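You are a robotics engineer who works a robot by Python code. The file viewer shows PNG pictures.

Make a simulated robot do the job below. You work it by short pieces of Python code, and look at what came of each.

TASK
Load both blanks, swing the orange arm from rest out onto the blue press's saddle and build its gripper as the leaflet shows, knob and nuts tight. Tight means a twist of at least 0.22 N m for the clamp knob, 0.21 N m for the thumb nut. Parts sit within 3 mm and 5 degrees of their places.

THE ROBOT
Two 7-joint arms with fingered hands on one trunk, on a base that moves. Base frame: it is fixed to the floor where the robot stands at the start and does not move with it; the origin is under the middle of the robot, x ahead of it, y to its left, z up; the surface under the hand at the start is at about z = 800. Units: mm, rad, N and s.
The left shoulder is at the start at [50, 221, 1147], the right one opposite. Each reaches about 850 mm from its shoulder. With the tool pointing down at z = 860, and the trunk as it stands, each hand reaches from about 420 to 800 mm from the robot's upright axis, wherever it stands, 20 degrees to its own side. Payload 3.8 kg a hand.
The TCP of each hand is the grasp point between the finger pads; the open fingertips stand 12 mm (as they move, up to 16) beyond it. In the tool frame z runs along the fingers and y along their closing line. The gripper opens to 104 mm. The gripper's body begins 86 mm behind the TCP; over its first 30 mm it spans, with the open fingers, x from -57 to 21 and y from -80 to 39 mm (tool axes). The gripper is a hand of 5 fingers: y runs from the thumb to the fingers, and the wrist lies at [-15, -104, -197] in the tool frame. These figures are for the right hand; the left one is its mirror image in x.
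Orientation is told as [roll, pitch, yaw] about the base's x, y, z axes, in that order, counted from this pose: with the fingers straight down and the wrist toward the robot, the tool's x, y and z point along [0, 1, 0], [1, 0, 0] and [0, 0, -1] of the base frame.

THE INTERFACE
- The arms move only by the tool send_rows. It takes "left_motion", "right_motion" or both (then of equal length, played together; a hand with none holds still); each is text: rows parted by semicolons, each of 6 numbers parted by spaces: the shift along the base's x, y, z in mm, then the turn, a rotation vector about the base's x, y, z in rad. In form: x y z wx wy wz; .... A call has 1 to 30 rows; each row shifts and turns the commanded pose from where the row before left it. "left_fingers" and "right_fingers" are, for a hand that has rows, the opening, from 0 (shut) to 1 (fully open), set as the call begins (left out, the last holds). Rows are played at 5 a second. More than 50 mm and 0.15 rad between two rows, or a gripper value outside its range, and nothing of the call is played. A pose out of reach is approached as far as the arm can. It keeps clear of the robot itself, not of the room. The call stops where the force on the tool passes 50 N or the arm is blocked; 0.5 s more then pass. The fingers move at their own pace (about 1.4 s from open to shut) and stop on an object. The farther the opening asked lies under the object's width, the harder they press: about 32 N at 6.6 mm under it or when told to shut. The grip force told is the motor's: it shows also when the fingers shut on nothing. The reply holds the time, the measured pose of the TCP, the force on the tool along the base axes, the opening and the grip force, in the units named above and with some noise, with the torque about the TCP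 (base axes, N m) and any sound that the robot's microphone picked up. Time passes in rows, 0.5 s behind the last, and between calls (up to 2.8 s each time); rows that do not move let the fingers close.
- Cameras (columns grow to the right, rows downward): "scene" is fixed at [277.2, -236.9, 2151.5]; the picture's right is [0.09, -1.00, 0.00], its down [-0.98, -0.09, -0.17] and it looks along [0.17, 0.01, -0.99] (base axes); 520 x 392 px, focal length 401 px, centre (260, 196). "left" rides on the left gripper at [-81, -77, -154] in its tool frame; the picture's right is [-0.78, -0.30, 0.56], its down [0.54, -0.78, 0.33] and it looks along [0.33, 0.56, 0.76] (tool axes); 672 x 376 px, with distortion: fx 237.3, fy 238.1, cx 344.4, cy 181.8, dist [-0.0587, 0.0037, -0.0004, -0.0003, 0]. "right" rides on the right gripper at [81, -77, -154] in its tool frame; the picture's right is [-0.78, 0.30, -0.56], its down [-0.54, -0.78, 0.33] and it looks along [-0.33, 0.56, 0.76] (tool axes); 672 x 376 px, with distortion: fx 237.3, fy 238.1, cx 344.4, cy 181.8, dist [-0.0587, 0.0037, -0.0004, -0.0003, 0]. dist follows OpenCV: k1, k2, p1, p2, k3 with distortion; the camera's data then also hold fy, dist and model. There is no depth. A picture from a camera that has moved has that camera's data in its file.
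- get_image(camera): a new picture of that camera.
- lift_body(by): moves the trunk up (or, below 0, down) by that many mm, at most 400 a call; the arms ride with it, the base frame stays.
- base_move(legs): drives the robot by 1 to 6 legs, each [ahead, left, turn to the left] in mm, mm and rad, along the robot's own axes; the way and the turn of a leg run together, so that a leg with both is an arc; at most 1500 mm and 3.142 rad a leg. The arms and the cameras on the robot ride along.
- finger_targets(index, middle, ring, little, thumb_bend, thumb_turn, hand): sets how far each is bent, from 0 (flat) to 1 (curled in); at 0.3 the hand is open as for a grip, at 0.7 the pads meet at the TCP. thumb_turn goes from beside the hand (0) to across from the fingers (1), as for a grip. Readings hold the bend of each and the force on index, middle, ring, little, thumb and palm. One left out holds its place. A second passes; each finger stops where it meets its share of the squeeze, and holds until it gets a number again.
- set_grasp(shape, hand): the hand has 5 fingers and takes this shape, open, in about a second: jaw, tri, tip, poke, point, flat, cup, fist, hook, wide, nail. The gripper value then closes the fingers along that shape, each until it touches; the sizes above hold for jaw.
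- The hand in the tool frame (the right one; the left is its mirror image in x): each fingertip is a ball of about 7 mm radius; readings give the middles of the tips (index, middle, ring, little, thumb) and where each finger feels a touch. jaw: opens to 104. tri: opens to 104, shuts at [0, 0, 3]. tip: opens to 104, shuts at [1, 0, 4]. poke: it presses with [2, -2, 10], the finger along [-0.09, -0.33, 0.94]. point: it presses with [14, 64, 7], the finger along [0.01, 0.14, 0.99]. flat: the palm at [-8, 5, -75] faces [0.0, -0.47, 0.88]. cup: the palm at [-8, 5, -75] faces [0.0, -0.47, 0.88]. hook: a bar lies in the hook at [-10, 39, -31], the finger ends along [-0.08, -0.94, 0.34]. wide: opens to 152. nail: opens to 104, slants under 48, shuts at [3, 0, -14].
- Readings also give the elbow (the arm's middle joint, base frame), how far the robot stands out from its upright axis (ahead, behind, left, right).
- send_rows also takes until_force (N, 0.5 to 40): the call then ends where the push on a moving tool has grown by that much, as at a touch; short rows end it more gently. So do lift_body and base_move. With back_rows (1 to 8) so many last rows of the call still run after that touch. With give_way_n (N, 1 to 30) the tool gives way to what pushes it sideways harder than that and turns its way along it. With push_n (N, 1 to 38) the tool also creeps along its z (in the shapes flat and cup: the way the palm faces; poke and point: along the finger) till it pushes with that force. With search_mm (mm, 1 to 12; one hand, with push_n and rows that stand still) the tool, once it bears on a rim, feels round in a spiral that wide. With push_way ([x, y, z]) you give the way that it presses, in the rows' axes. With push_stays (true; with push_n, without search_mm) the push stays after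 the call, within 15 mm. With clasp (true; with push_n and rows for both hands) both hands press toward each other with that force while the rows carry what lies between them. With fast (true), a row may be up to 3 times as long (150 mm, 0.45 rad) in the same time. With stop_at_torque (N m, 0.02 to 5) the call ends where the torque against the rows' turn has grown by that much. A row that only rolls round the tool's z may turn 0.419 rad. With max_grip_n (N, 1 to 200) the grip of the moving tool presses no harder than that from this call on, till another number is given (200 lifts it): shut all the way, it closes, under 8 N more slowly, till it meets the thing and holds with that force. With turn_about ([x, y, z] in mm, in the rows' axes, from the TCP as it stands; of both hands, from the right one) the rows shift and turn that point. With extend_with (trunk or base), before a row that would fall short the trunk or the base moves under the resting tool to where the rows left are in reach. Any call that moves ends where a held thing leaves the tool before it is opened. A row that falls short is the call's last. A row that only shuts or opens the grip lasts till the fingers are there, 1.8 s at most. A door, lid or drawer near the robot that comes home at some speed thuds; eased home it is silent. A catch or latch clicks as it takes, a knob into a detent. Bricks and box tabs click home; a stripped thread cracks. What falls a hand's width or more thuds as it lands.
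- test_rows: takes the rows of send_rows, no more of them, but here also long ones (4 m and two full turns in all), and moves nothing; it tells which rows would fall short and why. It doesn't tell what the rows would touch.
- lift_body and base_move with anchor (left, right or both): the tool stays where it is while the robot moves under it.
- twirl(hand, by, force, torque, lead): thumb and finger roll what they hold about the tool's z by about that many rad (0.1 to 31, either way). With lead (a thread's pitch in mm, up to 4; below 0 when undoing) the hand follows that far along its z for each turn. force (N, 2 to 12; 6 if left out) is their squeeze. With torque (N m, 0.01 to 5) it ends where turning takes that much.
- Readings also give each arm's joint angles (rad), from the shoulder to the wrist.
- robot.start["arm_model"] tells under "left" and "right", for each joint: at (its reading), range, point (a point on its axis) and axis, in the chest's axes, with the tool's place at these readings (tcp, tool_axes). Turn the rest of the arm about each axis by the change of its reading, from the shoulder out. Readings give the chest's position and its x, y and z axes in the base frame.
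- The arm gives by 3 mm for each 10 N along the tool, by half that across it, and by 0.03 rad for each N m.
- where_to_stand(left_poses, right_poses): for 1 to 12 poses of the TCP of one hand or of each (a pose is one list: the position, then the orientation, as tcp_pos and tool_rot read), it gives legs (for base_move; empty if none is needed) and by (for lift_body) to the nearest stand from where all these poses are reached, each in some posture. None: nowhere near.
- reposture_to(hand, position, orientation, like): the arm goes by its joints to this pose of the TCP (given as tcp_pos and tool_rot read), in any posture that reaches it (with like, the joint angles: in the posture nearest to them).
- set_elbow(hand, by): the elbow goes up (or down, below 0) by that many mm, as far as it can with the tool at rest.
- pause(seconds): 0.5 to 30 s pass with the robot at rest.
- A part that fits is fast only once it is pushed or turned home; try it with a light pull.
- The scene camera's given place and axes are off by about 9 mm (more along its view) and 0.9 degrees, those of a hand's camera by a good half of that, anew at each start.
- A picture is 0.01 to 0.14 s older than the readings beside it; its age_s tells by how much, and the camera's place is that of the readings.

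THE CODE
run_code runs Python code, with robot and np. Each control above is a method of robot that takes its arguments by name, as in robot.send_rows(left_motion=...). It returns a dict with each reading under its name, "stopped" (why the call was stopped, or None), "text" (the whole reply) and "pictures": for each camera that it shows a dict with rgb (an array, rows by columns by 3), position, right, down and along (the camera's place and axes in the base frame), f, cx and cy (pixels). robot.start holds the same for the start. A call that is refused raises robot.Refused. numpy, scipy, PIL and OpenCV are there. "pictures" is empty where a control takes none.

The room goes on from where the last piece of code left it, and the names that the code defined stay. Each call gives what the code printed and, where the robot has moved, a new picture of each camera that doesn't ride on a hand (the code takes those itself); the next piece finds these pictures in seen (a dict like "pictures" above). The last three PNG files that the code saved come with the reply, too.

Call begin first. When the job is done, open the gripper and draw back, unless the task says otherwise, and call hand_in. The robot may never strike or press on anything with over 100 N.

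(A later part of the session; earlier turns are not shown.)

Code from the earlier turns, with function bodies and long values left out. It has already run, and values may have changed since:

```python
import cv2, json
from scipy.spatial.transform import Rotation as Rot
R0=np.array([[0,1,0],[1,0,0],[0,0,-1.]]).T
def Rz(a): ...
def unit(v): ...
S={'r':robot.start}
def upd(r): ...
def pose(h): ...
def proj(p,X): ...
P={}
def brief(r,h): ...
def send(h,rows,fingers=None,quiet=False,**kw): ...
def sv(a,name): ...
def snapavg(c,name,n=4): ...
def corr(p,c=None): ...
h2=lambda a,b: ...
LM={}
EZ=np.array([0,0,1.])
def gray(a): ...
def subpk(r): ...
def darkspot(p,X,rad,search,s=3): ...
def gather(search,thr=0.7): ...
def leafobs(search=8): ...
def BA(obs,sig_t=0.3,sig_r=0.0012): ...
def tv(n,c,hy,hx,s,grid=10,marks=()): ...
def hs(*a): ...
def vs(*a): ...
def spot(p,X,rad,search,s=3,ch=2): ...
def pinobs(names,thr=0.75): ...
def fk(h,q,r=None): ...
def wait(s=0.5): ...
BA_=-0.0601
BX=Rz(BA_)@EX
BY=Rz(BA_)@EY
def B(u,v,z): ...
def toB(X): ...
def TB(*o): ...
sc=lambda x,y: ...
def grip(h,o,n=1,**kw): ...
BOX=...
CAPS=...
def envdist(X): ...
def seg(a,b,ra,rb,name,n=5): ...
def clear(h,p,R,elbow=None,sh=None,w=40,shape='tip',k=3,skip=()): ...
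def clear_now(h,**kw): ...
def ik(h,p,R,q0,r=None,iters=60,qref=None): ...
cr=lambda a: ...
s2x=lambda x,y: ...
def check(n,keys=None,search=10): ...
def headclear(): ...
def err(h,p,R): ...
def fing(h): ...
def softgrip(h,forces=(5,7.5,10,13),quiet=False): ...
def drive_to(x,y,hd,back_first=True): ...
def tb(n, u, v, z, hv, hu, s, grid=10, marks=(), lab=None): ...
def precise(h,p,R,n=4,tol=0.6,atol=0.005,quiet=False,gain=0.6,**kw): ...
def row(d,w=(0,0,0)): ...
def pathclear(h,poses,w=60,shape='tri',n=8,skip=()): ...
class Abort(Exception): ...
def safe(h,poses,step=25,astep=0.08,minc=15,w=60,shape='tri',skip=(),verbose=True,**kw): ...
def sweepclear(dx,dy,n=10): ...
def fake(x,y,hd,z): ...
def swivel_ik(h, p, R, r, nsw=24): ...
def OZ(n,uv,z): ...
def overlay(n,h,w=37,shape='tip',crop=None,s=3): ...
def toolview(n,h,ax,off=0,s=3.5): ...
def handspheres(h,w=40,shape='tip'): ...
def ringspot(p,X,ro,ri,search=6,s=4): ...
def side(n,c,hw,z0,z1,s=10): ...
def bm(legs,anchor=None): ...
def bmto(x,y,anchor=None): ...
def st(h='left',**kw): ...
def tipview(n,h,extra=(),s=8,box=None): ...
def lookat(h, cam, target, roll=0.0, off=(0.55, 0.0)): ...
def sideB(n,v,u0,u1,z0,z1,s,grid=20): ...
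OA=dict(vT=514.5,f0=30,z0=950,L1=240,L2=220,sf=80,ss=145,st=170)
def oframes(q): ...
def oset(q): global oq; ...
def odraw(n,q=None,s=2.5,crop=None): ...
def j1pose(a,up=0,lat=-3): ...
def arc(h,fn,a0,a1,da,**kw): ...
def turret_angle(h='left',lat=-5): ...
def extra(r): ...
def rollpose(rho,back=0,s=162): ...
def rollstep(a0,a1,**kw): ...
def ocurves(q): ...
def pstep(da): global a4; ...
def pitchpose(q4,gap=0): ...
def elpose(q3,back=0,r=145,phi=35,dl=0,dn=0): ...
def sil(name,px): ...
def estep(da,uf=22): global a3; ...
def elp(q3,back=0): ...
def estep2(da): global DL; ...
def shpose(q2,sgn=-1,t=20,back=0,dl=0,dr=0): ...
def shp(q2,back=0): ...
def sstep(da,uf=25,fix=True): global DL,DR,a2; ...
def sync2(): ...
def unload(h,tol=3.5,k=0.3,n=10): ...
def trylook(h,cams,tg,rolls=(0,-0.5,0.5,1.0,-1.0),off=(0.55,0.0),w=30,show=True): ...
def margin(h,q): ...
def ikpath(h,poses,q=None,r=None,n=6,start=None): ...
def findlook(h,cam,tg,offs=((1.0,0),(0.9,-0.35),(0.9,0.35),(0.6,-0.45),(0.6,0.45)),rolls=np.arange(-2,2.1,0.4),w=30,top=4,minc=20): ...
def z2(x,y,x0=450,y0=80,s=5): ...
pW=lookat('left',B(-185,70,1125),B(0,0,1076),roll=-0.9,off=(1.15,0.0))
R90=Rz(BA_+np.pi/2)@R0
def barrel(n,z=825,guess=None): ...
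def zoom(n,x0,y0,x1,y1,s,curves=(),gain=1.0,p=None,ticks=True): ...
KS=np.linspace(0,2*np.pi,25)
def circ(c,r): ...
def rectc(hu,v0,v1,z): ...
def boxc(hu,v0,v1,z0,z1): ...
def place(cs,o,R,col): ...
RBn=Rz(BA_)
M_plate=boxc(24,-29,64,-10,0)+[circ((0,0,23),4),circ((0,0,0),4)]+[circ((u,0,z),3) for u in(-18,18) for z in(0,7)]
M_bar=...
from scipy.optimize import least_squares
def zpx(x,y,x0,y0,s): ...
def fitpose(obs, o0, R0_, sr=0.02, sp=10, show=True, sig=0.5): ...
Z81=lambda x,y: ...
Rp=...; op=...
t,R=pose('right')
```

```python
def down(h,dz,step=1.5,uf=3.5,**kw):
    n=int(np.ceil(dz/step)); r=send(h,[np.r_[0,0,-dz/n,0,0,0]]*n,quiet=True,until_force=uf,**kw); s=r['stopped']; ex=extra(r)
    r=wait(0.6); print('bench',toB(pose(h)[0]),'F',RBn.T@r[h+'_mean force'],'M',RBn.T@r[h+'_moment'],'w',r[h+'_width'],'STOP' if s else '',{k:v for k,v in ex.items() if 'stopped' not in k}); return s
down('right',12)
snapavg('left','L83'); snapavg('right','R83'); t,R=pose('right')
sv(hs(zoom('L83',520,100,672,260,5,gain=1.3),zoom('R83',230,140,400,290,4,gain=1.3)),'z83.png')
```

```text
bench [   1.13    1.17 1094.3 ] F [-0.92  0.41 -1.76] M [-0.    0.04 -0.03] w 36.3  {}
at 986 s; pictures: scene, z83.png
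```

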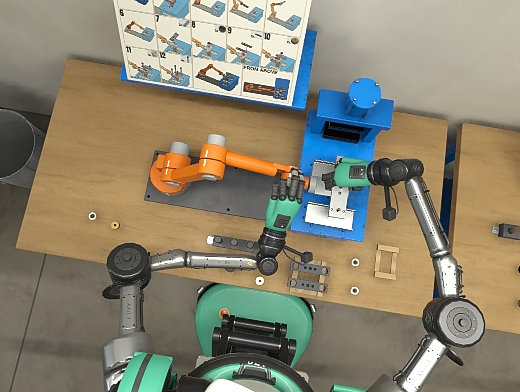

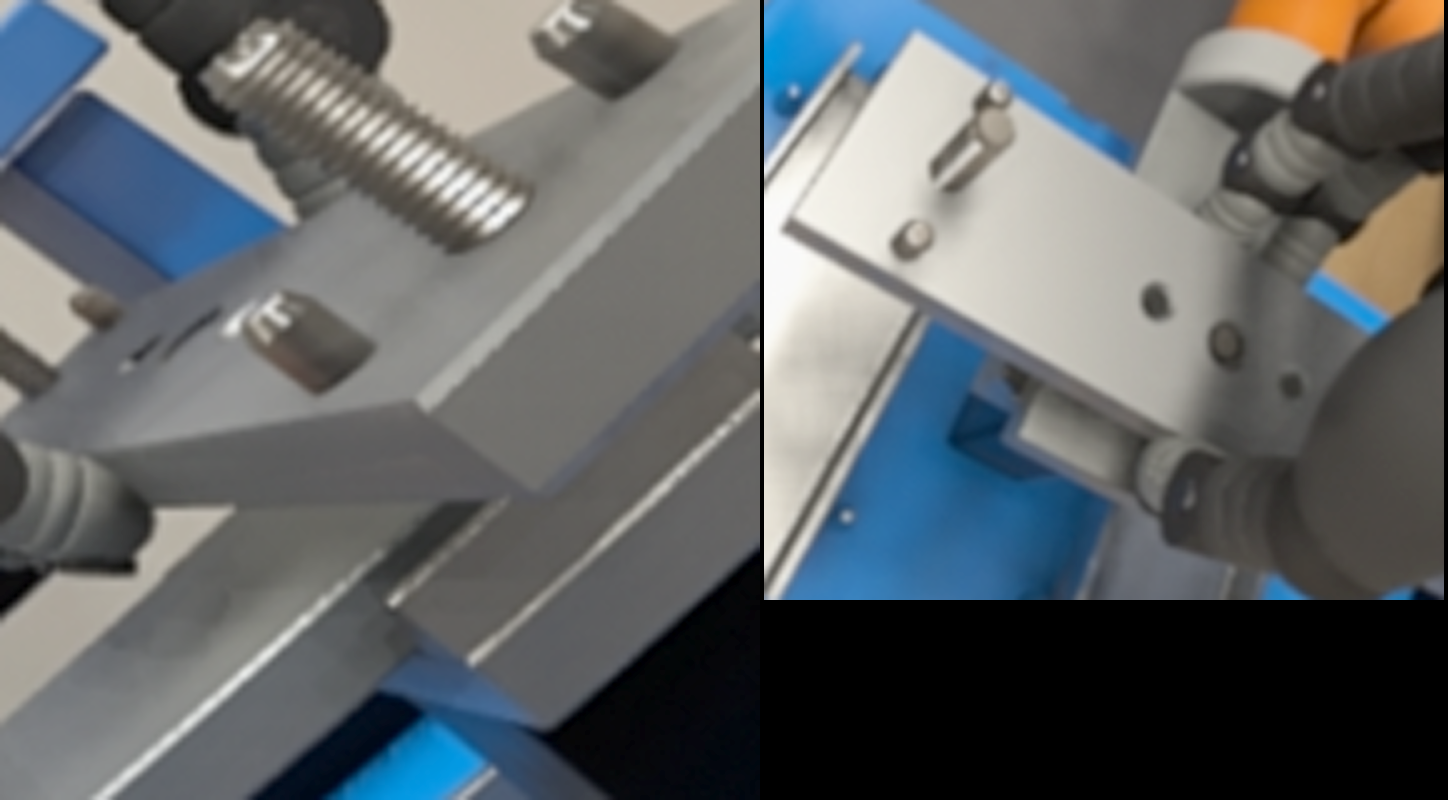

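```python
send('right',[np.r_[-BX*0.5,0,0,0]],quiet=True)
s=down('right',10)
if not s: s=down('right',8,step=1.0,uf=5)
snapavg('left','L84'); snapavg('right','R84'); t,R=pose('right'); fing('right')
sv(hs(zoom('L84',520,120,672,280,5,gain=1.3),zoom('R84',230,140,400,290,4,gain=1.3)),'z84.png')
```

```text
bench [   0.32    1.32 1084.2 ] F [-1.4   0.98 -1.34] M [0.01 0.01 0.01] w 37.0  {}
t=990.3 right pos [506.0, -447.4, 1084.1] rot [-0.001, 0.003, 1.518] F [0.0, -0.2, -1.1] M [0.06, -0.01, -0.01] w 37.6 g 11.6 stop: stopped in row 5 (right hand): the force on the tool changed by as much as was asked; the commanded pose now lies on the row's line, as far along as the tool got right_touch=[[8.8, 22.3, 4.9], [-10.4, 22.2, 4.5], None, None, [0.1, -21.6, 3.5]] right joints allow a turn about the tool's z of=[3.84, -0.698] stopped in row 5 (right hand)=the force on the tool changed by as much as was asked; the commanded pose now lies on the row's line, as far along as the tool got
bench [  -0.78    1.36 1084.1 ] F [-0.56  0.35 -1.05] M [0.05 0.   0.05] w 37.6 STOP {}
right w 37.6 g 12.2 ff [6.8, 6.6, 0.0, 0.0, 11.7, 0.0] tips [[8.3, 26.3, 4.1], [-9.0, 25.9, 3.6], [-0.5, -27.3, 2.5]] F [-0.54, 0.38, -1.05] M [0.05, 0.0, 0.05] right_touch=[[9.4, 21.6, 5.0], [-8.4, 22.2, 5.2], None, None, [0.3, -21.8, 2.9]]
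at 991 s; pictures: scene, z84.png
```

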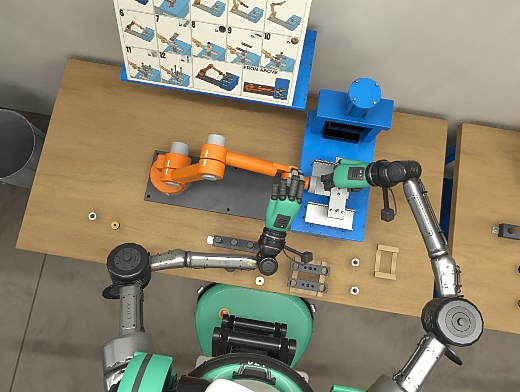

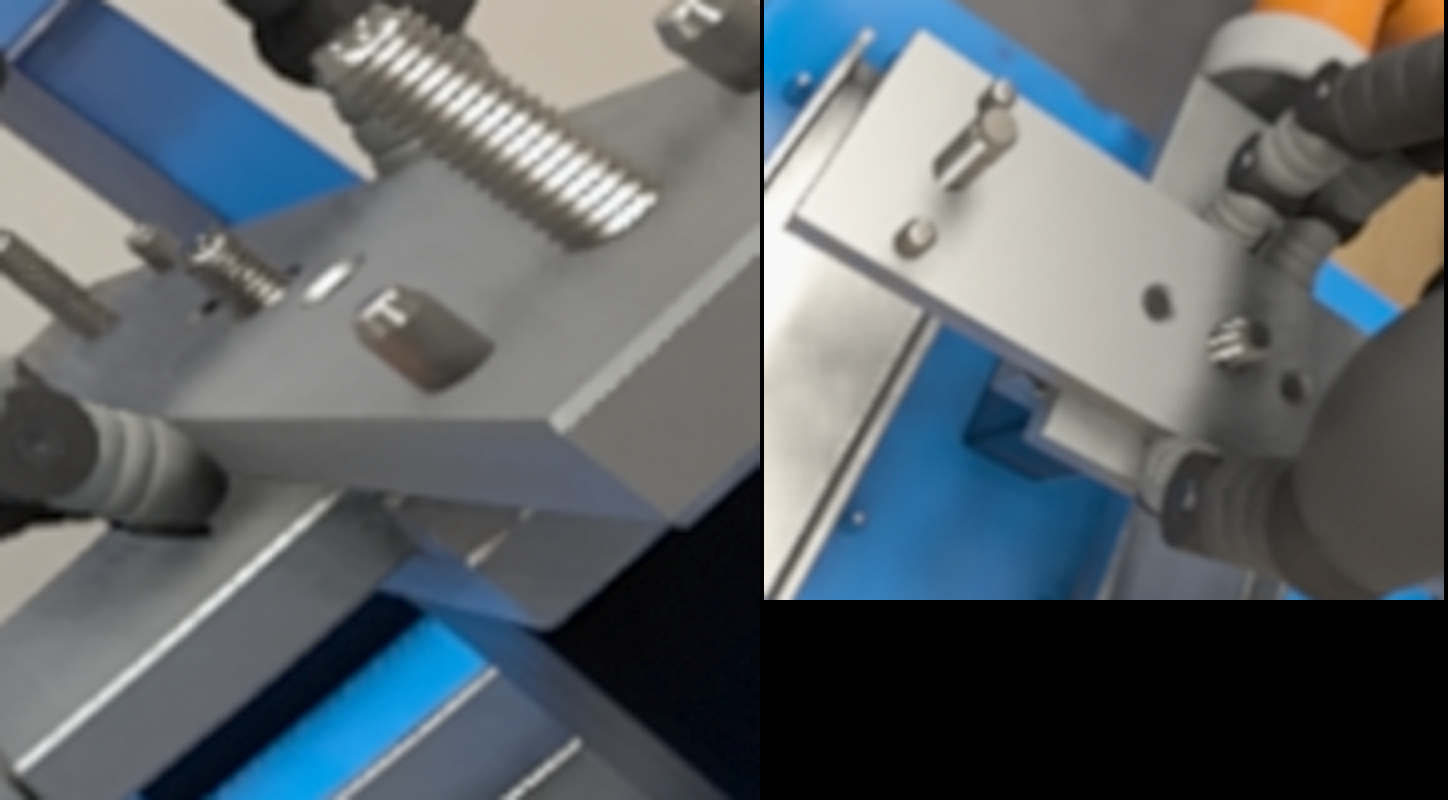

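```python
send('right',[np.r_[0,0,-1.25,0,0,0]]*2,quiet=True); r=wait(0.6); print(toB(pose('right')[0]),r['right_mean force'])
grip('right',0.55,n=4); print(extra(S['r']))
snapavg('right','R85')
send('right',[np.r_[0,0,8,0,0,0]]*6,quiet=True); wait(0.5)
snapavg('left','L85'); snapavg('right','R86')
sv(zoom('L85',500,100,672,290,6,place(M_plate,op,Rp,(0,255,255))+place(M_bar,op+[0,0,10],Rp,(255,0,0)),gain=1.3),'z85.png')
sv(zoom('R86',230,140,430,300,5,gain=1.3),'z86.png')
```

```text
[  -0.58    1.37 1084.  ] [-0.02, -0.46, 1.89]
{}
at 997 s; pictures: scene, z85.png, z86.png
```

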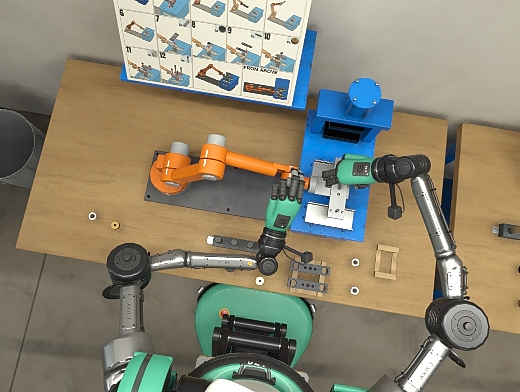

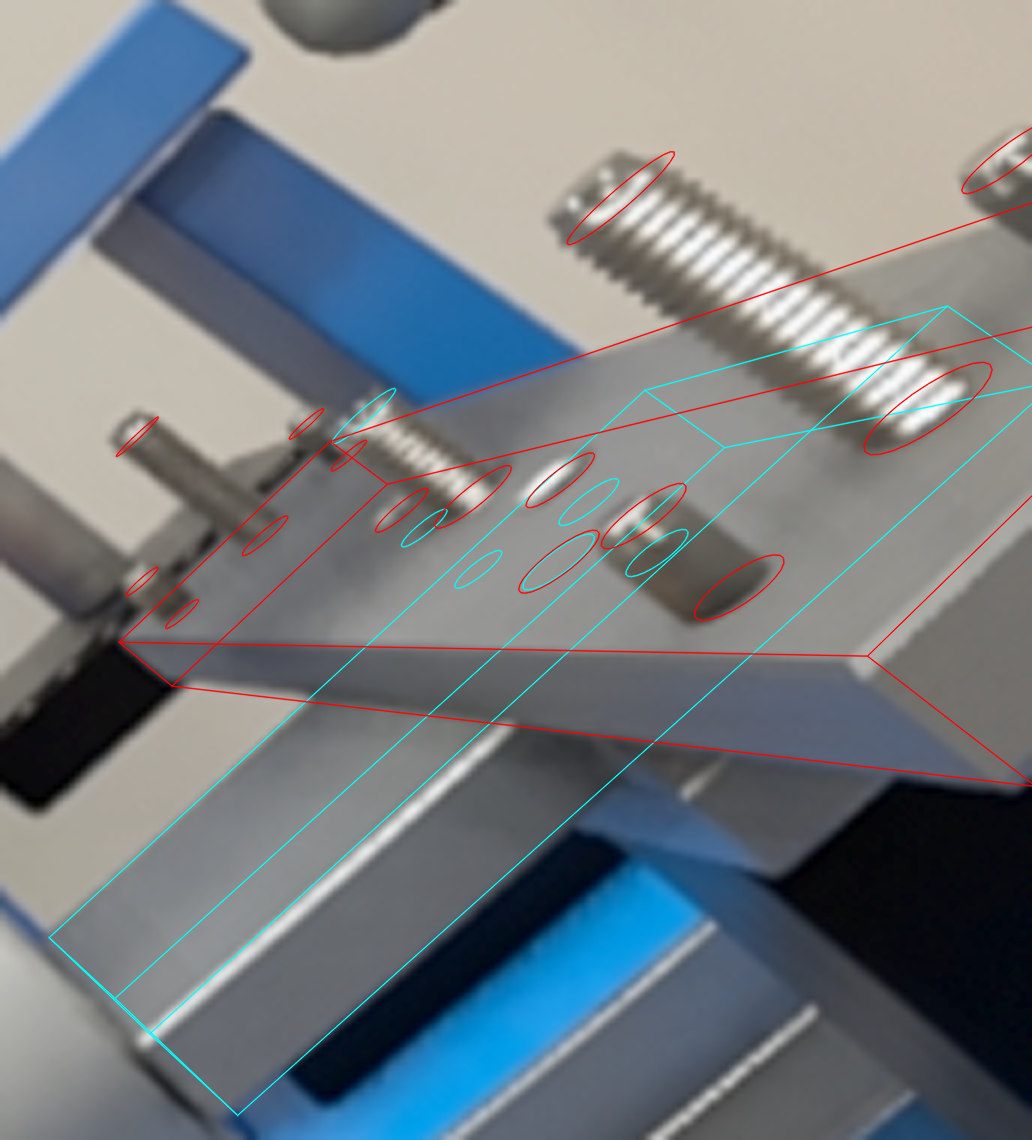

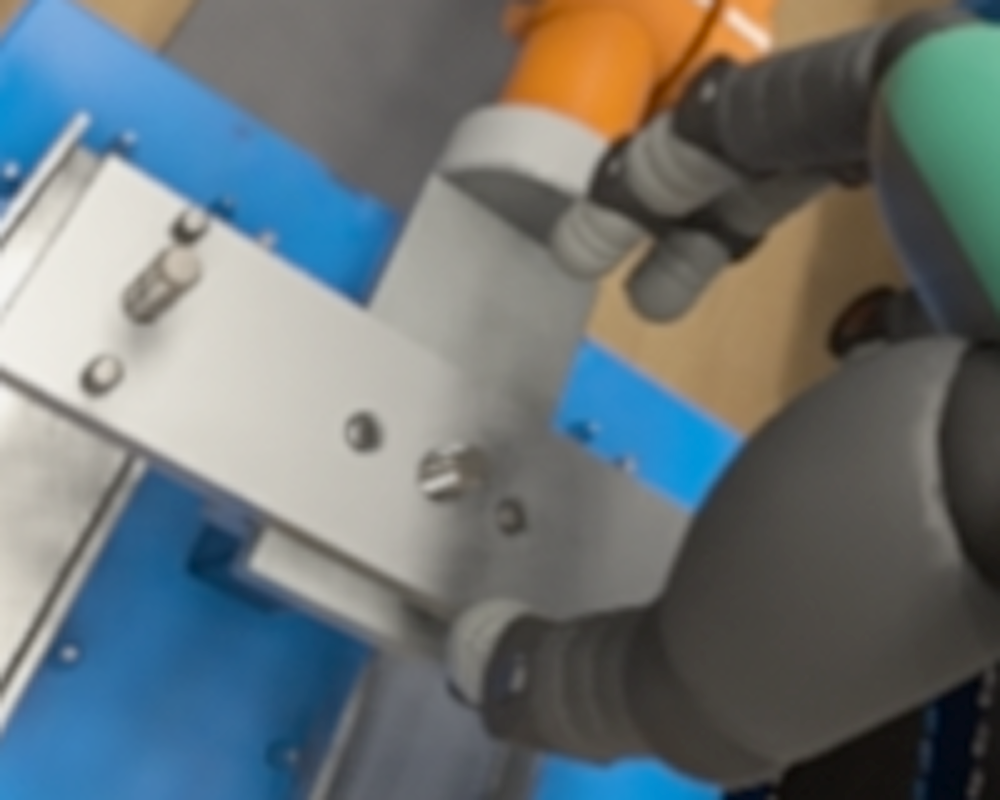

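```python
BOX['xbar']=([-85,-22,1069],[85,22,1080])
CAPS['stA']=(np.array([-65.65,0,1080.]),np.array([-65.65,0,1099.]),4); CAPS['stB']=(np.array([65.65,0,1080.]),np.array([65.65,0,1099.]),4)
OA['z0']=950; oset([0,54.9,-75,20.1,0])
safe('right',[(B(-30,-60,1220),R90)],w=58)
BOX['rack']=([-200,135,800],[-168,353,832])
for i,v in enumerate((318.1,268.8,219.1,169.6)): CAPS[f'plg{i}']=(np.array([-184.4,v,830.]),np.array([-184.4,v,910.]),13)
print(toB(LM['knob']),LM['knob'],LM['nutR'])
for cam in (np.array([170,-120,900.]),np.array([200,-60,900.]),np.array([150,-190,900.])):
    print(cam); cL=findlook('left',cam,np.r_[LM['knob'][:2],812],offs=((1.0,0),(1.1,-0.35),(1.1,0.35)),rolls=np.arange(-2,1.3,0.4),top=3,minc=25)
```

```text
right [ 472.4 -507.8 1218.9] elbow [168.1, -688.7, 1362.0] [(119, 'o_stud', 'finger'), (120, 'stA', 'finger')]
[-258.97  273.33  824.24] [ 264.62 -160.41  824.24] [ 228.64 -261.51  816.57]
[ 170. -120.  900.]
((1.0, 0), np.float64(-0.4), (34, 'rack', 'finger'), np.float64(0.63)) [-197.86  393.68  837.53] [ 0.16 -0.66 -0.18] [(-8, 'plg0', 'thumb')]
((1.1, -0.35), np.float64(-0.8), (31, 'plg0', 'finger'), np.float64(0.51)) [-196.67  405.01  861.84] [ 0.55 -0.53 -0.44] [(14, 'plg0', 'thumb')]
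((1.1, -0.35), np.float64(-0.4), (27, 'table', 'thumb'), np.float64(0.55)) [-225.87  423.33  822.49] [ 0.25 -0.49 -0.07] [(6, 'plg0', 'thumb')]
[200. -60. 900.]
[ 150. -190.  900.]
((1.0, 0), np.float64(-0.4), (34, 'plg0', 'finger'), np.float64(0.1)) [-241.73  375.94  903.  ] [ 0.76 -0.65 -0.29] [(33, 'plg0', 'finger')]
at 999 s; pictures: scene
```

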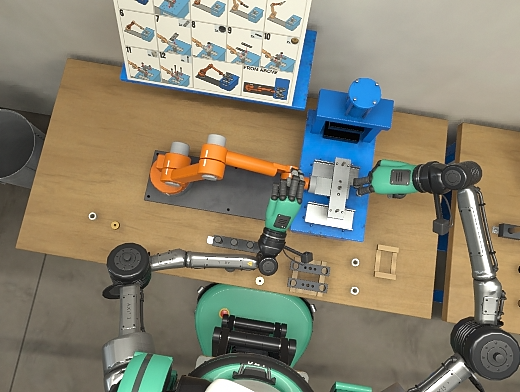

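```python
LPARK=(B(-150,470,1200),Rz(BA_-0.3)@R0)
p,R=pose('left')
safe('left',[(p+np.array([-60,80,30]),R),LPARK],w=30)
K=LM['knob'].copy()
for h in('right','left'):
  for yaw in np.arange(-1.6,1.7,0.4):
    R=Rz(BA_+yaw)@R0; p=np.r_[K[:2],823]
    q,pts,mm=ikpath(h,[(p+[0,0,250],R),(p,R)],n=5)
    print(h,round(yaw,1),clear(h,p,R,w=50,shape='tip',k=3,skip=('table',)),round(mm,2),q)
```

```text
Traceback (most recent call last):
  File "code158", line 4, in <module>
    safe('left',[(p+np.array([-60,80,30]),R),LPARK],w=30)
    ~~~~^^^^^^^^^^^^^^^^^^^^^^^^^^^^^^^^^^^^^^^^^^^^^^^^^
  File "code51", line 9, in safe
    if 'every row' not in t: raise Abort(t)
                             ^^^^^^^^^^^^^^
Abort: left hand would fall short: row 2 (row 2: joint 4 at its end (1 is at the shoulder); short by 195.0 mm and 0.925 rad; another posture of the arm reaches the last pose; with extend_with the robot looks for a place from which the rows are in reach)
at 999 s; pictures: scene
```

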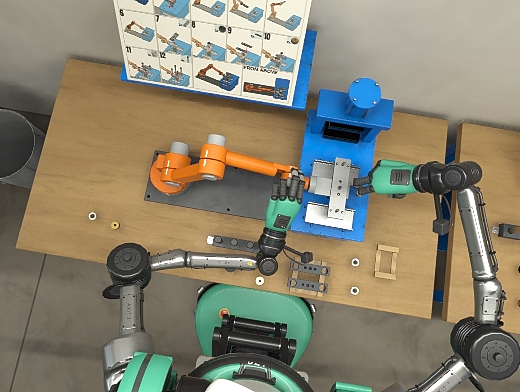

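```python
LPARK=(np.array([425,30,1230.]),Rz(-0.9)@R0)
p,R=pose('left'); print(ikpath('left',[(p+np.array([-30,80,40]),R),LPARK])[2])
safe('left',[(p+np.array([-30,80,40]),R),LPARK],w=30)
K=LM['knob'].copy()
for h in('right','left'):
  for yaw in np.arange(-1.6,1.7,0.4):
    R=Rz(BA_+yaw)@R0; p=np.r_[K[:2],823]
    q,pts,mm=ikpath(h,[(p+[30,0,220],R),(p,R)],n=5)
    print(h,round(yaw,1),clear(h,p,R,w=50,shape='tip',k=3,skip=('table',)),round(mm,2),q)
```

```text
0.07967758388905422
left [ 470.6 -230.4 1209.3] elbow [203.8, 134.7, 1216.3] [(93, 'o_fore', 'thumb'), (95, 'o_el', 'thumb')]
left [ 425.9   31.8 1230. ] elbow [78.1, 240.4, 1334.1] [(110, 'o_el', 'finger'), (118, 'o_up', 'finger')]
right -1.6 [(39, 'plg0', 'thumb'), (42, 'plg1', 'palm'), (48, 'plg2', 'finger')] -1 None
right -1.2 [(34, 'plg2', 'finger'), (35, 'rack', 'finger'), (36, 'plg1', 'finger')] 0.02 [ 1.03 -0.38 -2.04  1.02  1.03 -1.74  2.84]
right -0.8 [(22, 'rack', 'finger'), (25, 'plg1', 'finger'), (26, 'plg2', 'finger')] 0.02 [ 1.22 -0.38 -2.24  1.25  1.06 -1.56  2.72]
right -0.4 [(11, 'plg1', 'finger'), (14, 'rack', 'finger'), (31, 'plg2', 'finger')] 0.1 [ 1.28 -0.3  -2.28  1.46  0.85 -1.45  2.53]
right -0.0 [(10, 'plg1', 'finger'), (11, 'rack', 'finger'), (24, 'plg2', 'knuckle')] 0.22 [ 1.3  -0.18 -2.3   1.61  0.6  -1.31  2.29]
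right 0.4 [(14, 'plg2', 'knuckle'), (14, 'rack', 'finger'), (16, 'plg1', 'knuckle')] 0.29 [ 1.3  -0.02 -2.27  1.71  0.37 -1.11  1.98]
right 0.8 [(0, 'plg1', 'knuckle'), (19, 'rack', 'knuckle'), (22, 'plg2', 'palm')] 0.37 [ 1.25  0.15 -2.19  1.73  0.27 -0.83  1.55]
right 1.2 [(2, 'plg1', 'palm'), (18, 'plg0', 'knuckle'), (20, 'rack', 'knuckle')] 0.44 [ 1.22  0.24 -2.12  1.68  0.47 -0.52  0.95]
right 1.6 [(9, 'plg0', 'knuckle'), (10, 'plg1', 'palm'), (26, 'rack', 'knuckle')] 0.38 [ 1.31  0.18 -2.19  1.56  1.26 -0.28 -0.03]
left -1.6 [(8, 'plg1', 'palm'), (15, 'plg2', 'knuckle'), (24, 'plg0', 'palm')] 0.34 [ 0.98  0.96 -1.78  1.83  1.61 -0.53 -1.  ]
left -1.2 [(-2, 'plg1', 'knuckle'), (20, 'rack', 'knuckle'), (23, 'plg0', 'palm')] 0.18 [ 0.95  1.02 -1.82  1.95  0.92 -0.37 -0.06]
left -0.8 [(4, 'plg1', 'knuckle'), (15, 'plg0', 'palm'), (19, 'rack', 'knuckle')] 0.05 [ 0.85  1.03 -1.79  2.05  0.19 -0.55  0.88]
left -0.4 [(10, 'plg0', 'knuckle'), (14, 'rack', 'finger'), (18, 'plg1', 'finger')] -1 None
left -0.0 [(9, 'plg1', 'finger'), (11, 'rack', 'finger'), (24, 'plg0', 'knuckle')] -1 None
left 0.4 [(14, 'rack', 'finger'), (15, 'plg1', 'finger'), (24, 'plg0', 'finger')] -1 None
left 0.8 [(22, 'plg0', 'finger'), (22, 'rack', 'finger'), (28, 'plg1', 'finger')] 0.03 [ 1.1   0.48 -2.1   1.94  0.48 -1.67  2.62]
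left 1.2 [(33, 'plg0', 'finger'), (35, 'rack', 'finger'), (38, 'plg1', 'palm')] 0.02 [ 1.22  0.33 -2.16  1.82  0.87 -1.67  2.98]
left 1.6 [(42, 'plg1', 'thumb'), (42, 'plg2', 'thumb'), (45, 'plg0', 'finger')] -1 None
at 1004 s; pictures: scene
```

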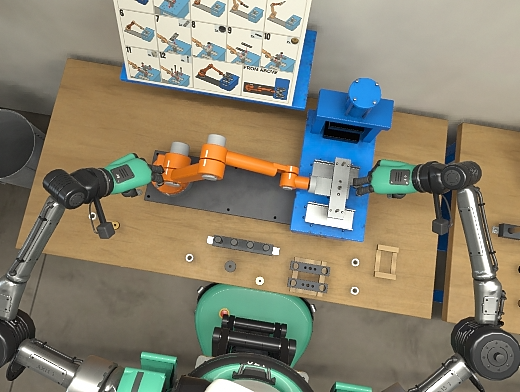

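```python
upd(robot.set_grasp(shape='tip',hand='right')); grip('right',0.47,n=4); fing('right')
RK=Rz(BA_+0.3)@R0
safe('right',[(np.array([380,-400,1150.]),Rz(0.9)@R0),(np.r_[K[0]+10,K[1]-10,1040],RK),(np.r_[K[:2],950],RK)],w=50,shape='tip')
p=snapavg('right','R87'); sv(cv2.resize(p['rgb'],None,fx=2,fy=2,interpolation=cv2.INTER_CUBIC),'R87.png'); check('R87'); print(S['r']['right_joint angles'])
```

```text
right w 47.3 g 0.1 ff [0.0, 0.0, 0.1, 0.0, 0.0, 0.0] tips [[-0.3, 30.8, 3.8], [0.5, -31.8, 3.4]] F [-0.1, -0.1, 0.07] M [0.0, 0.01, -0.01]
right [ 380.6 -398.9 1152.1] elbow [108.0, -731.1, 1357.5] [(84, 'stA', 'knuckle'), (91, 'xbar', 'finger')]
right [ 276.3 -171.5 1039.6] elbow [251.6, -518.1, 1316.7] [(119, 'plg1', 'finger'), (126, 'plg0', 'finger')]
right [ 262.8 -158.7  949.5] elbow [250.5, -492.2, 1267.0] [(43, 'plg1', 'finger'), (48, 'plg0', 'finger')]
R87 seen - map: [('b2', array([0.1, 0.8])), ('b3', array([-1.8,  1.4])), ('nutR', array([-0.5,  1. ])), ('knob', array([-0.4,  0.9])), ('railB', array([-1. ,  1.8]))]
[1.449, 0.086, -2.011, 2.0, 0.593, -1.379, 1.887]
at 1014 s; pictures: scene, R87.png
```

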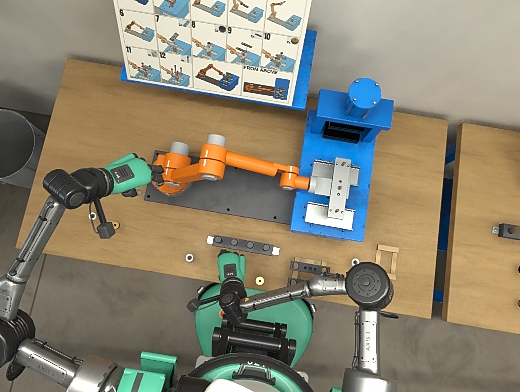

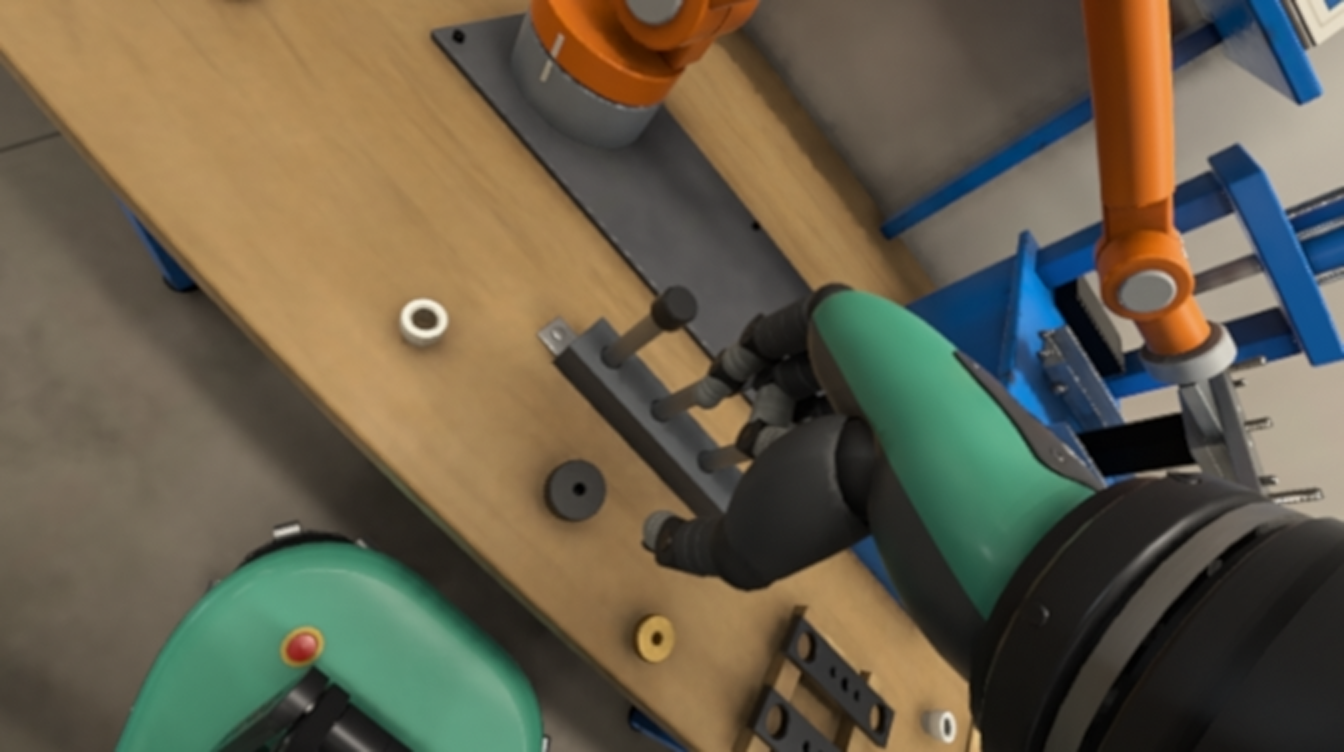

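```python
precise('right',np.r_[K[0]-0.4,K[1]+0.9,856],RK,step=15,until_force=4)
p=snapavg('right','R88'); t,R=pose('right'); print(clear_now('right',w=47,shape='tip',skip=('table',)))
mx,X=darkspot(corr('R88'),np.r_[K[:2],824],4.2,8); print(mx,X,X-t)
def gam(a,g=1.8): return np.clip(255*(a/255.)**(1/g),0,255).astype(np.uint8)
sv(hs(gam(tv('R88',np.r_[t[:2],824],30,30,10,marks=[(t[0],t[1],0,18)])),gam(side('R88',X-unit(np.r_[(X-corr('R88')['position'])[:2],0])*18,28,795,850,10))),'knob88.png')
sv(zoom('R88',230,120,470,330,5,gain=1.5),'z88.png')
```

```text
right at [ 263.5 -159.4  854.6] bench [-260.14  274.27  854.6 ] err [ 0.72 -0.11  1.4 ] [ 2.66 -2.44 -1.1 ] F [-0.01, 0.02, 0.09]
[(18, 'plg2', 'knuckle'), (20, 'plg1', 'finger'), (23, 'plg0', 'finger')]
0.9646028876304626 [ 265.1  -159.91  824.  ] [  1.6   -0.51 -30.6 ]
at 1023 s; pictures: scene, knob88.png, z88.png
```

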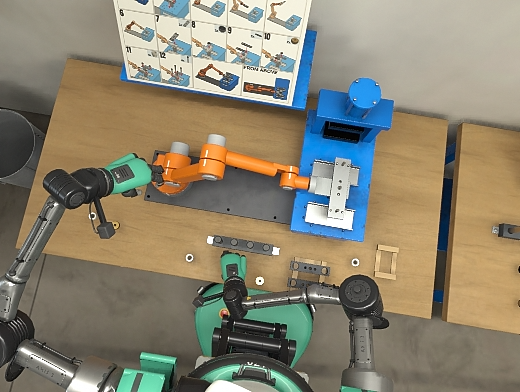

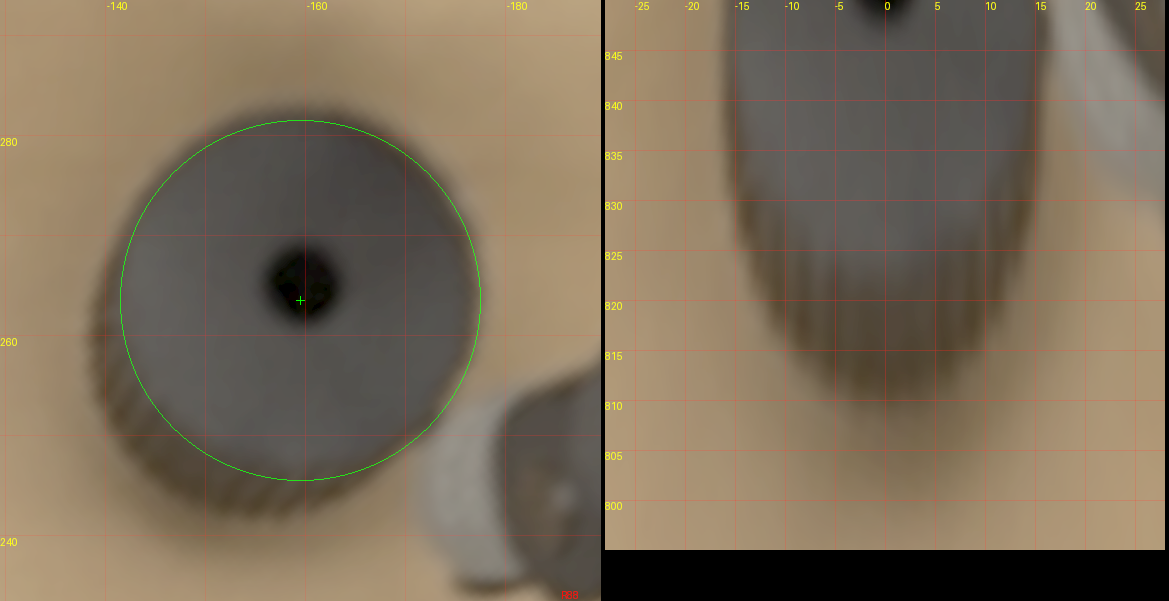

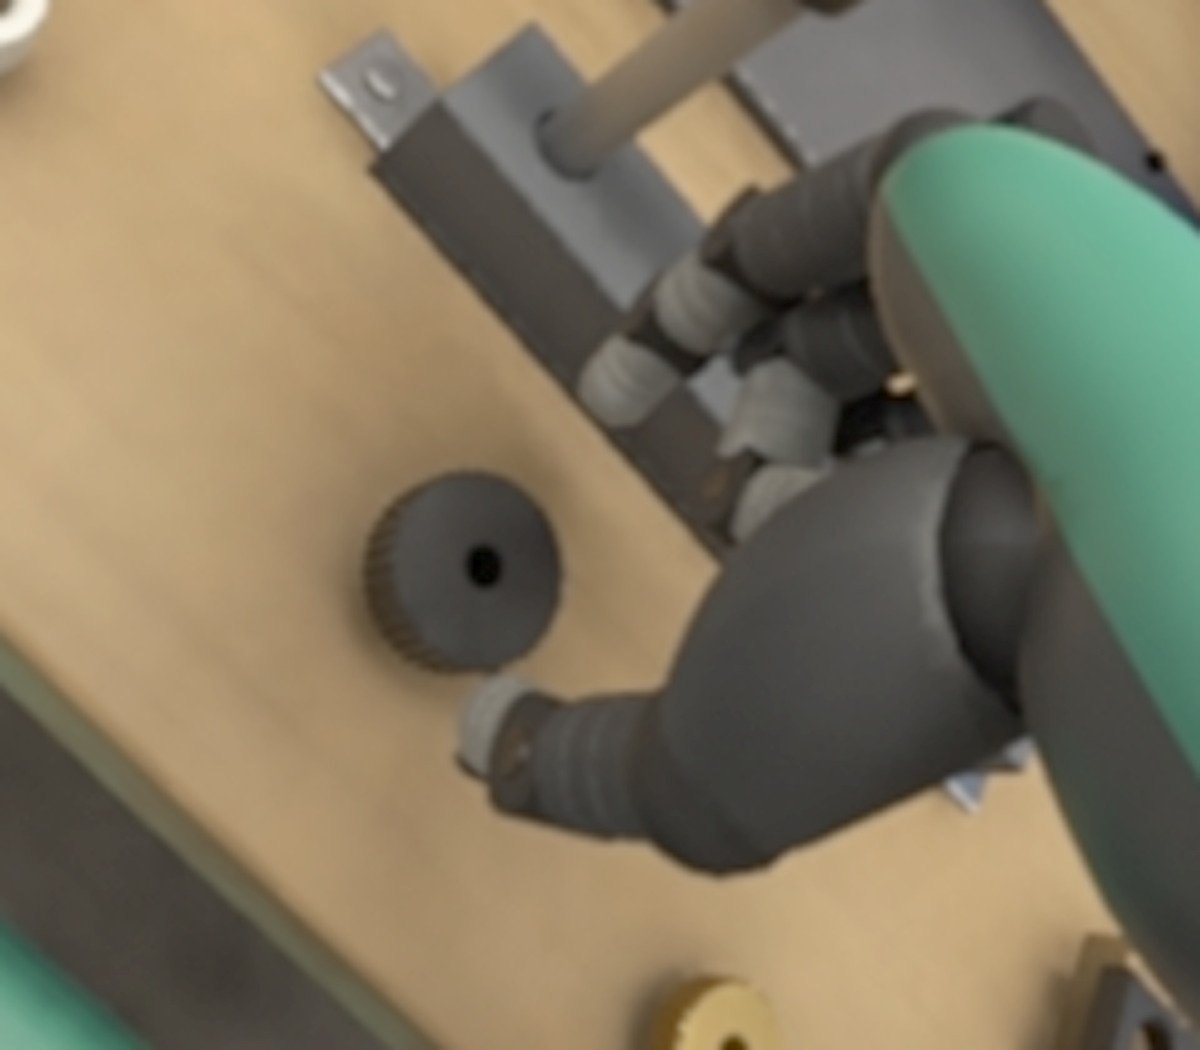

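```python
def tmean(h,n=3):
    ps=[];Rs=[]
    for i in range(n):
        wait(0.5); p,R=pose(h); ps.append(p); Rs.append(R)
    return np.mean(ps,0),Rot.from_matrix(Rs).mean().as_matrix()
def tcp_of(n):
    # TCP pose that goes with the (averaged) camera pose of picture n
    p=P[n]; sx=-1 if p['cam']=='left' else 1
    Ct=np.array([[-0.78,0.30*sx,-0.56*sx],[-0.54*sx,-0.78,0.33],[-0.33*sx,0.56,0.76]])
    return p
def holerel(h,n,guess,rad,search=7):
    snapavg(h,n); t,R=pose(h); mx,X=darkspot(corr(n),np.array(guess,float),rad,search); print(n,'score %.2f'%mx,'hole',X,'minus TCP',X-t); return X,t
def servo(h,X,t,z,step=6,**kw):
    d=np.r_[(X-t)[:2],z-t[2]]; n=max(1,int(np.ceil(np.abs(d).max()/step)))
    r=send(h,[np.r_[d/n,0,0,0]]*n,quiet=True,**kw); wait(0.6); return r
servo('right',X,t,836,until_force=4)
X,t=holerel('right','R89',X,4.2)
servo('right',X,t,821.5,step=4,until_force=4)
X,t=holerel('right','R90',X,4.2)
sv(zoom('R90',270,160,420,300,7,gain=1.5),'z90.png'); print(clear_now('right',w=47,shape='tip',skip=('table',)))
```

```text
R89 score 0.93 hole [ 264.39 -158.64  824.  ] minus TCP [ -2.41   1.16 -14.2 ]
R90 score 0.79 hole [ 265.32 -159.19  824.  ] minus TCP [ 2.72 -0.59  3.5 ]
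[(16, 'rack', 'finger'), (18, 'plg2', 'knuckle'), (21, 'plg1', 'knuckle')]
at 1027 s; pictures: scene, z90.png
```

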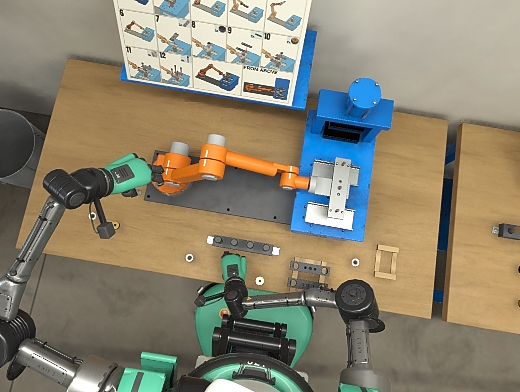

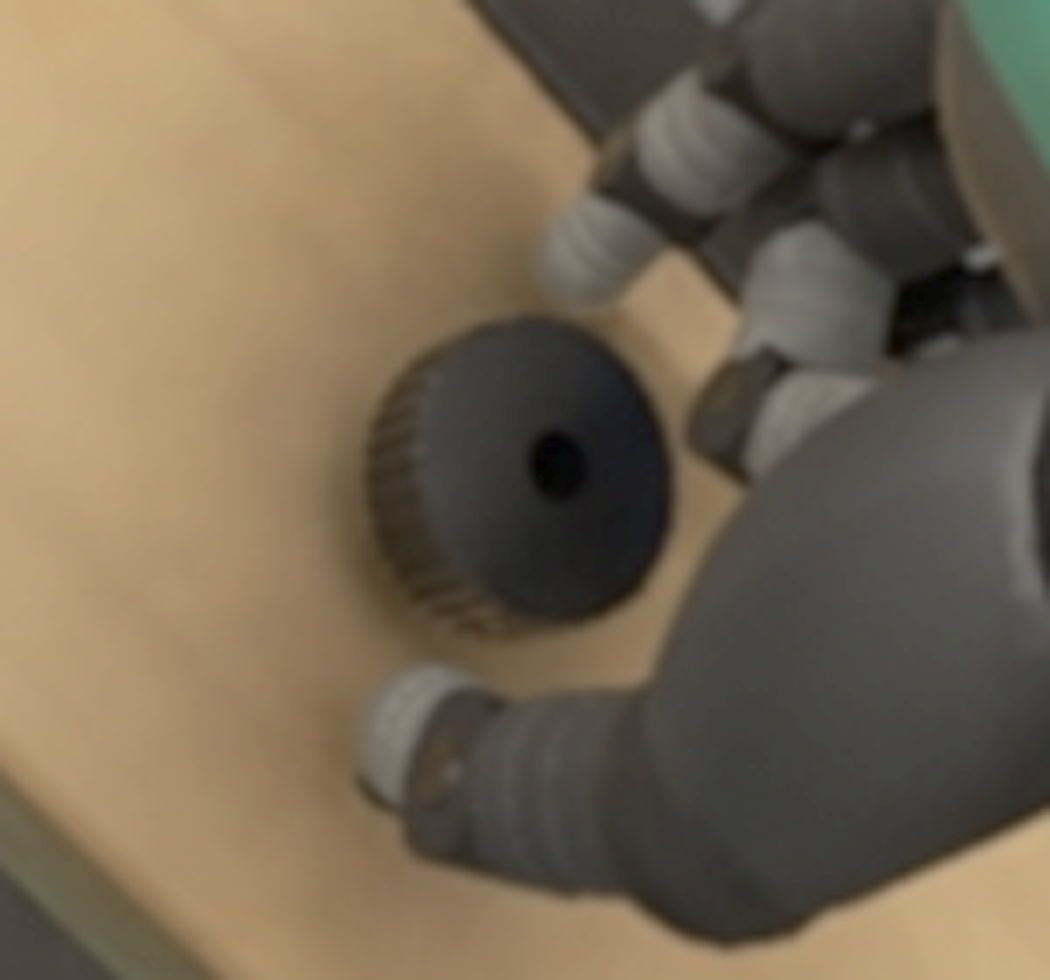

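```python
def servo(h,X,t,z,step=6,gain=0.5,**kw):
    d=np.r_[(X-t)[:2]*gain,z-t[2]]; n=max(1,int(np.ceil(np.abs(d).max()/step)))
    r=send(h,[np.r_[d/n,0,0,0]]*n,quiet=True,**kw); wait(0.6); return r
servo('right',X,t,t[2]+0.5)
X,t=holerel('right','R91',X,4.2); print(pose('right')[1].T@(X-t))
```

```text
R91 score 0.77 hole [ 263.24 -159.56  824.  ] minus TCP [-1.36 -0.66  2.7 ]
[-0.3  -1.46 -2.71]
at 1029 s; pictures: scene
```

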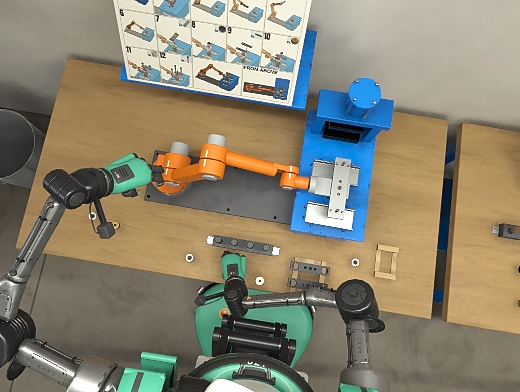

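```python
grip('right',0.4,n=2); softgrip('right',(3,5,8))
snapavg('right','R92')
send('right',[np.r_[0,0,5,0,0,0]]*5,quiet=True); wait(0.6); fing('right')
snapavg('right','R93')
sv(hs(zoom('R92',280,170,410,290,5,gain=1.5),zoom('R93',280,170,410,290,5,gain=1.5)),'z92.png')
```

```text
right w 31.8 g 8.2 ff [6.7, 0.1, 0.1, 0.0, 6.9, 0.0] tips [[-0.2, 23.0, 4.4], [0.7, -24.2, 3.1]] F [-0.17, -0.07, 0.17] M [0.01, 0.03, 0.05] right_touch=[[-0.4, 18.3, 3.2], None, None, None, [0.0, -18.5, 2.9]]
right w 31.8 g 7.6 ff [6.7, 0.0, 0.0, 0.0, 6.6, 0.1] tips [[-0.2, 23.0, 4.4], [0.7, -24.2, 3.1]] F [-0.14, -0.04, -0.14] M [0.01, -0.01, 0.02] right_touch=[[0.1, 19.0, 3.8], None, None, None, [-0.6, -18.0, 3.0]]
at 1035 s; pictures: scene, z92.png
```

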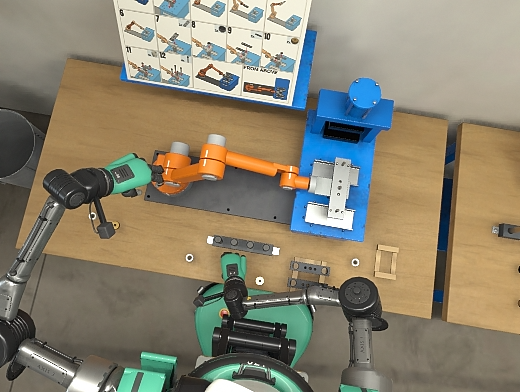

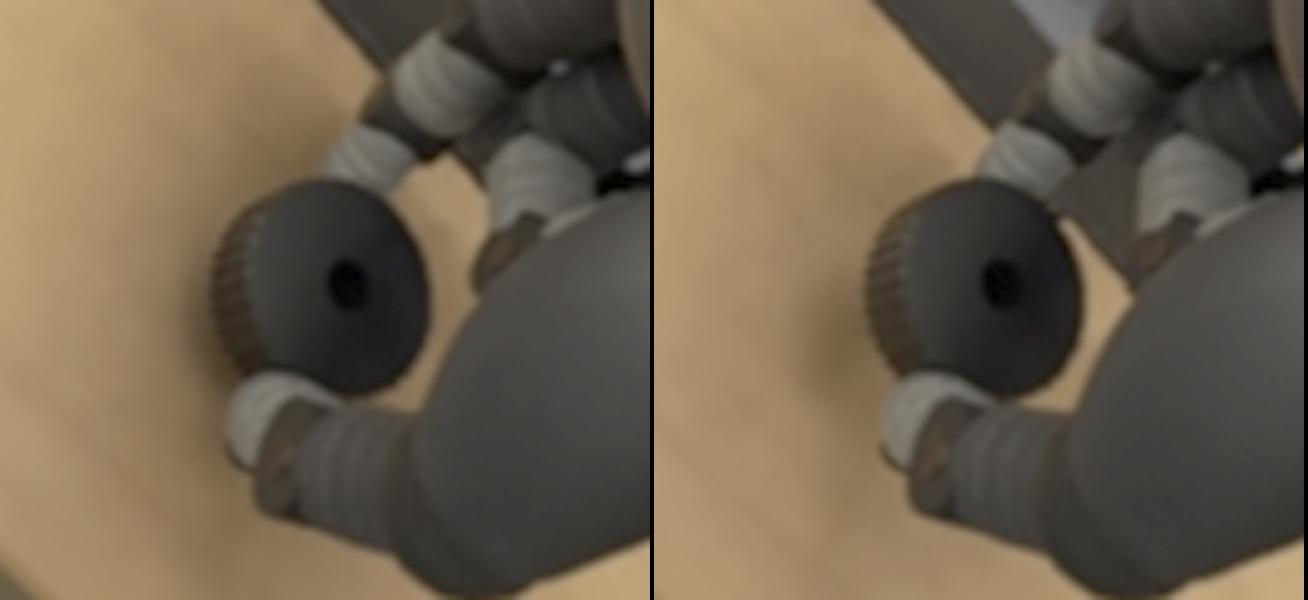

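```python
t,R=pose('right')
safe('right',[(np.r_[t[:2],960],RK),(np.r_[t[0]+15,t[1]-20,1050],RK),(np.array([380,-400,1160.]),Rz(0.9)@R0),(B(0,0,1160),R90)],w=36,shape='tip',minc=12)
precise('right',B(0,0.3,1126),R90,step=10)
p,R=pose('left')
safe('left',[(pW[0]+np.array([-30,80,40]),pW[1]),pW],w=30)
snapavg('left','L94'); snapavg('right','R94'); t,R=pose('right')
sv(zoom('L94',480,40,672,240,5,place(M_bar,op+[0,0,10],Rp,(255,0,0)),gain=1.3),'z94.png')
sv(zoom('R94',230,140,430,300,5,gain=1.3),'z94r.png'); fing('right')
```

```text
right [ 264.9 -158.5  959.8] elbow [235.4, -516.8, 1211.9] [(53, 'plg1', 'finger'), (58, 'plg0', 'finger')]
right [ 280.  -179.5 1049.7] elbow [242.0, -542.0, 1255.0] [(129, 'plg1', 'finger'), (136, 'plg2', 'finger')]
right [ 379.5 -399.9 1159.8] elbow [106.4, -735.8, 1318.9] [(90, 'stA', 'knuckle'), (95, 'xbar', 'finger')]
right [ 504.6 -449.4 1160.4] elbow [201.5, -652.6, 1314.3] [(68, 'o_stud', 'finger'), (80, 'o_fl', 'finger')]
right at [ 506.4 -447.9 1126.4] bench [  -0.35    0.88 1126.4 ] err [ 0.32 -0.6  -0.4 ] [-7.75  4.47 -0.29] F [0.11, 0.01, -0.74]
left [ 472.1 -230.7 1210.7] elbow [195.0, 133.6, 1210.7] [(92, 'o_fore', 'thumb'), (95, 'o_el', 'thumb')]
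left [ 503.4 -311.7 1170.4] elbow [227.1, 53.1, 1177.6] [(46, 'o_wr', 'thumb'), (59, 'o_link', 'thumb')]
right w 30.6 g 8.1 ff [7.4, 0.1, 0.0, 0.0, 7.4, 0.1] tips [[-0.1, 22.7, 3.6], [1.2, -23.6, 2.8]] F [-0.1, 0.1, 0.1] M [0.03, -0.01, 0.0] right_touch=[[0.6, 17.6, 4.2], None, None, None, [0.9, -17.6, 2.5]]
at 1053 s; pictures: scene, z94.png, z94r.png
```

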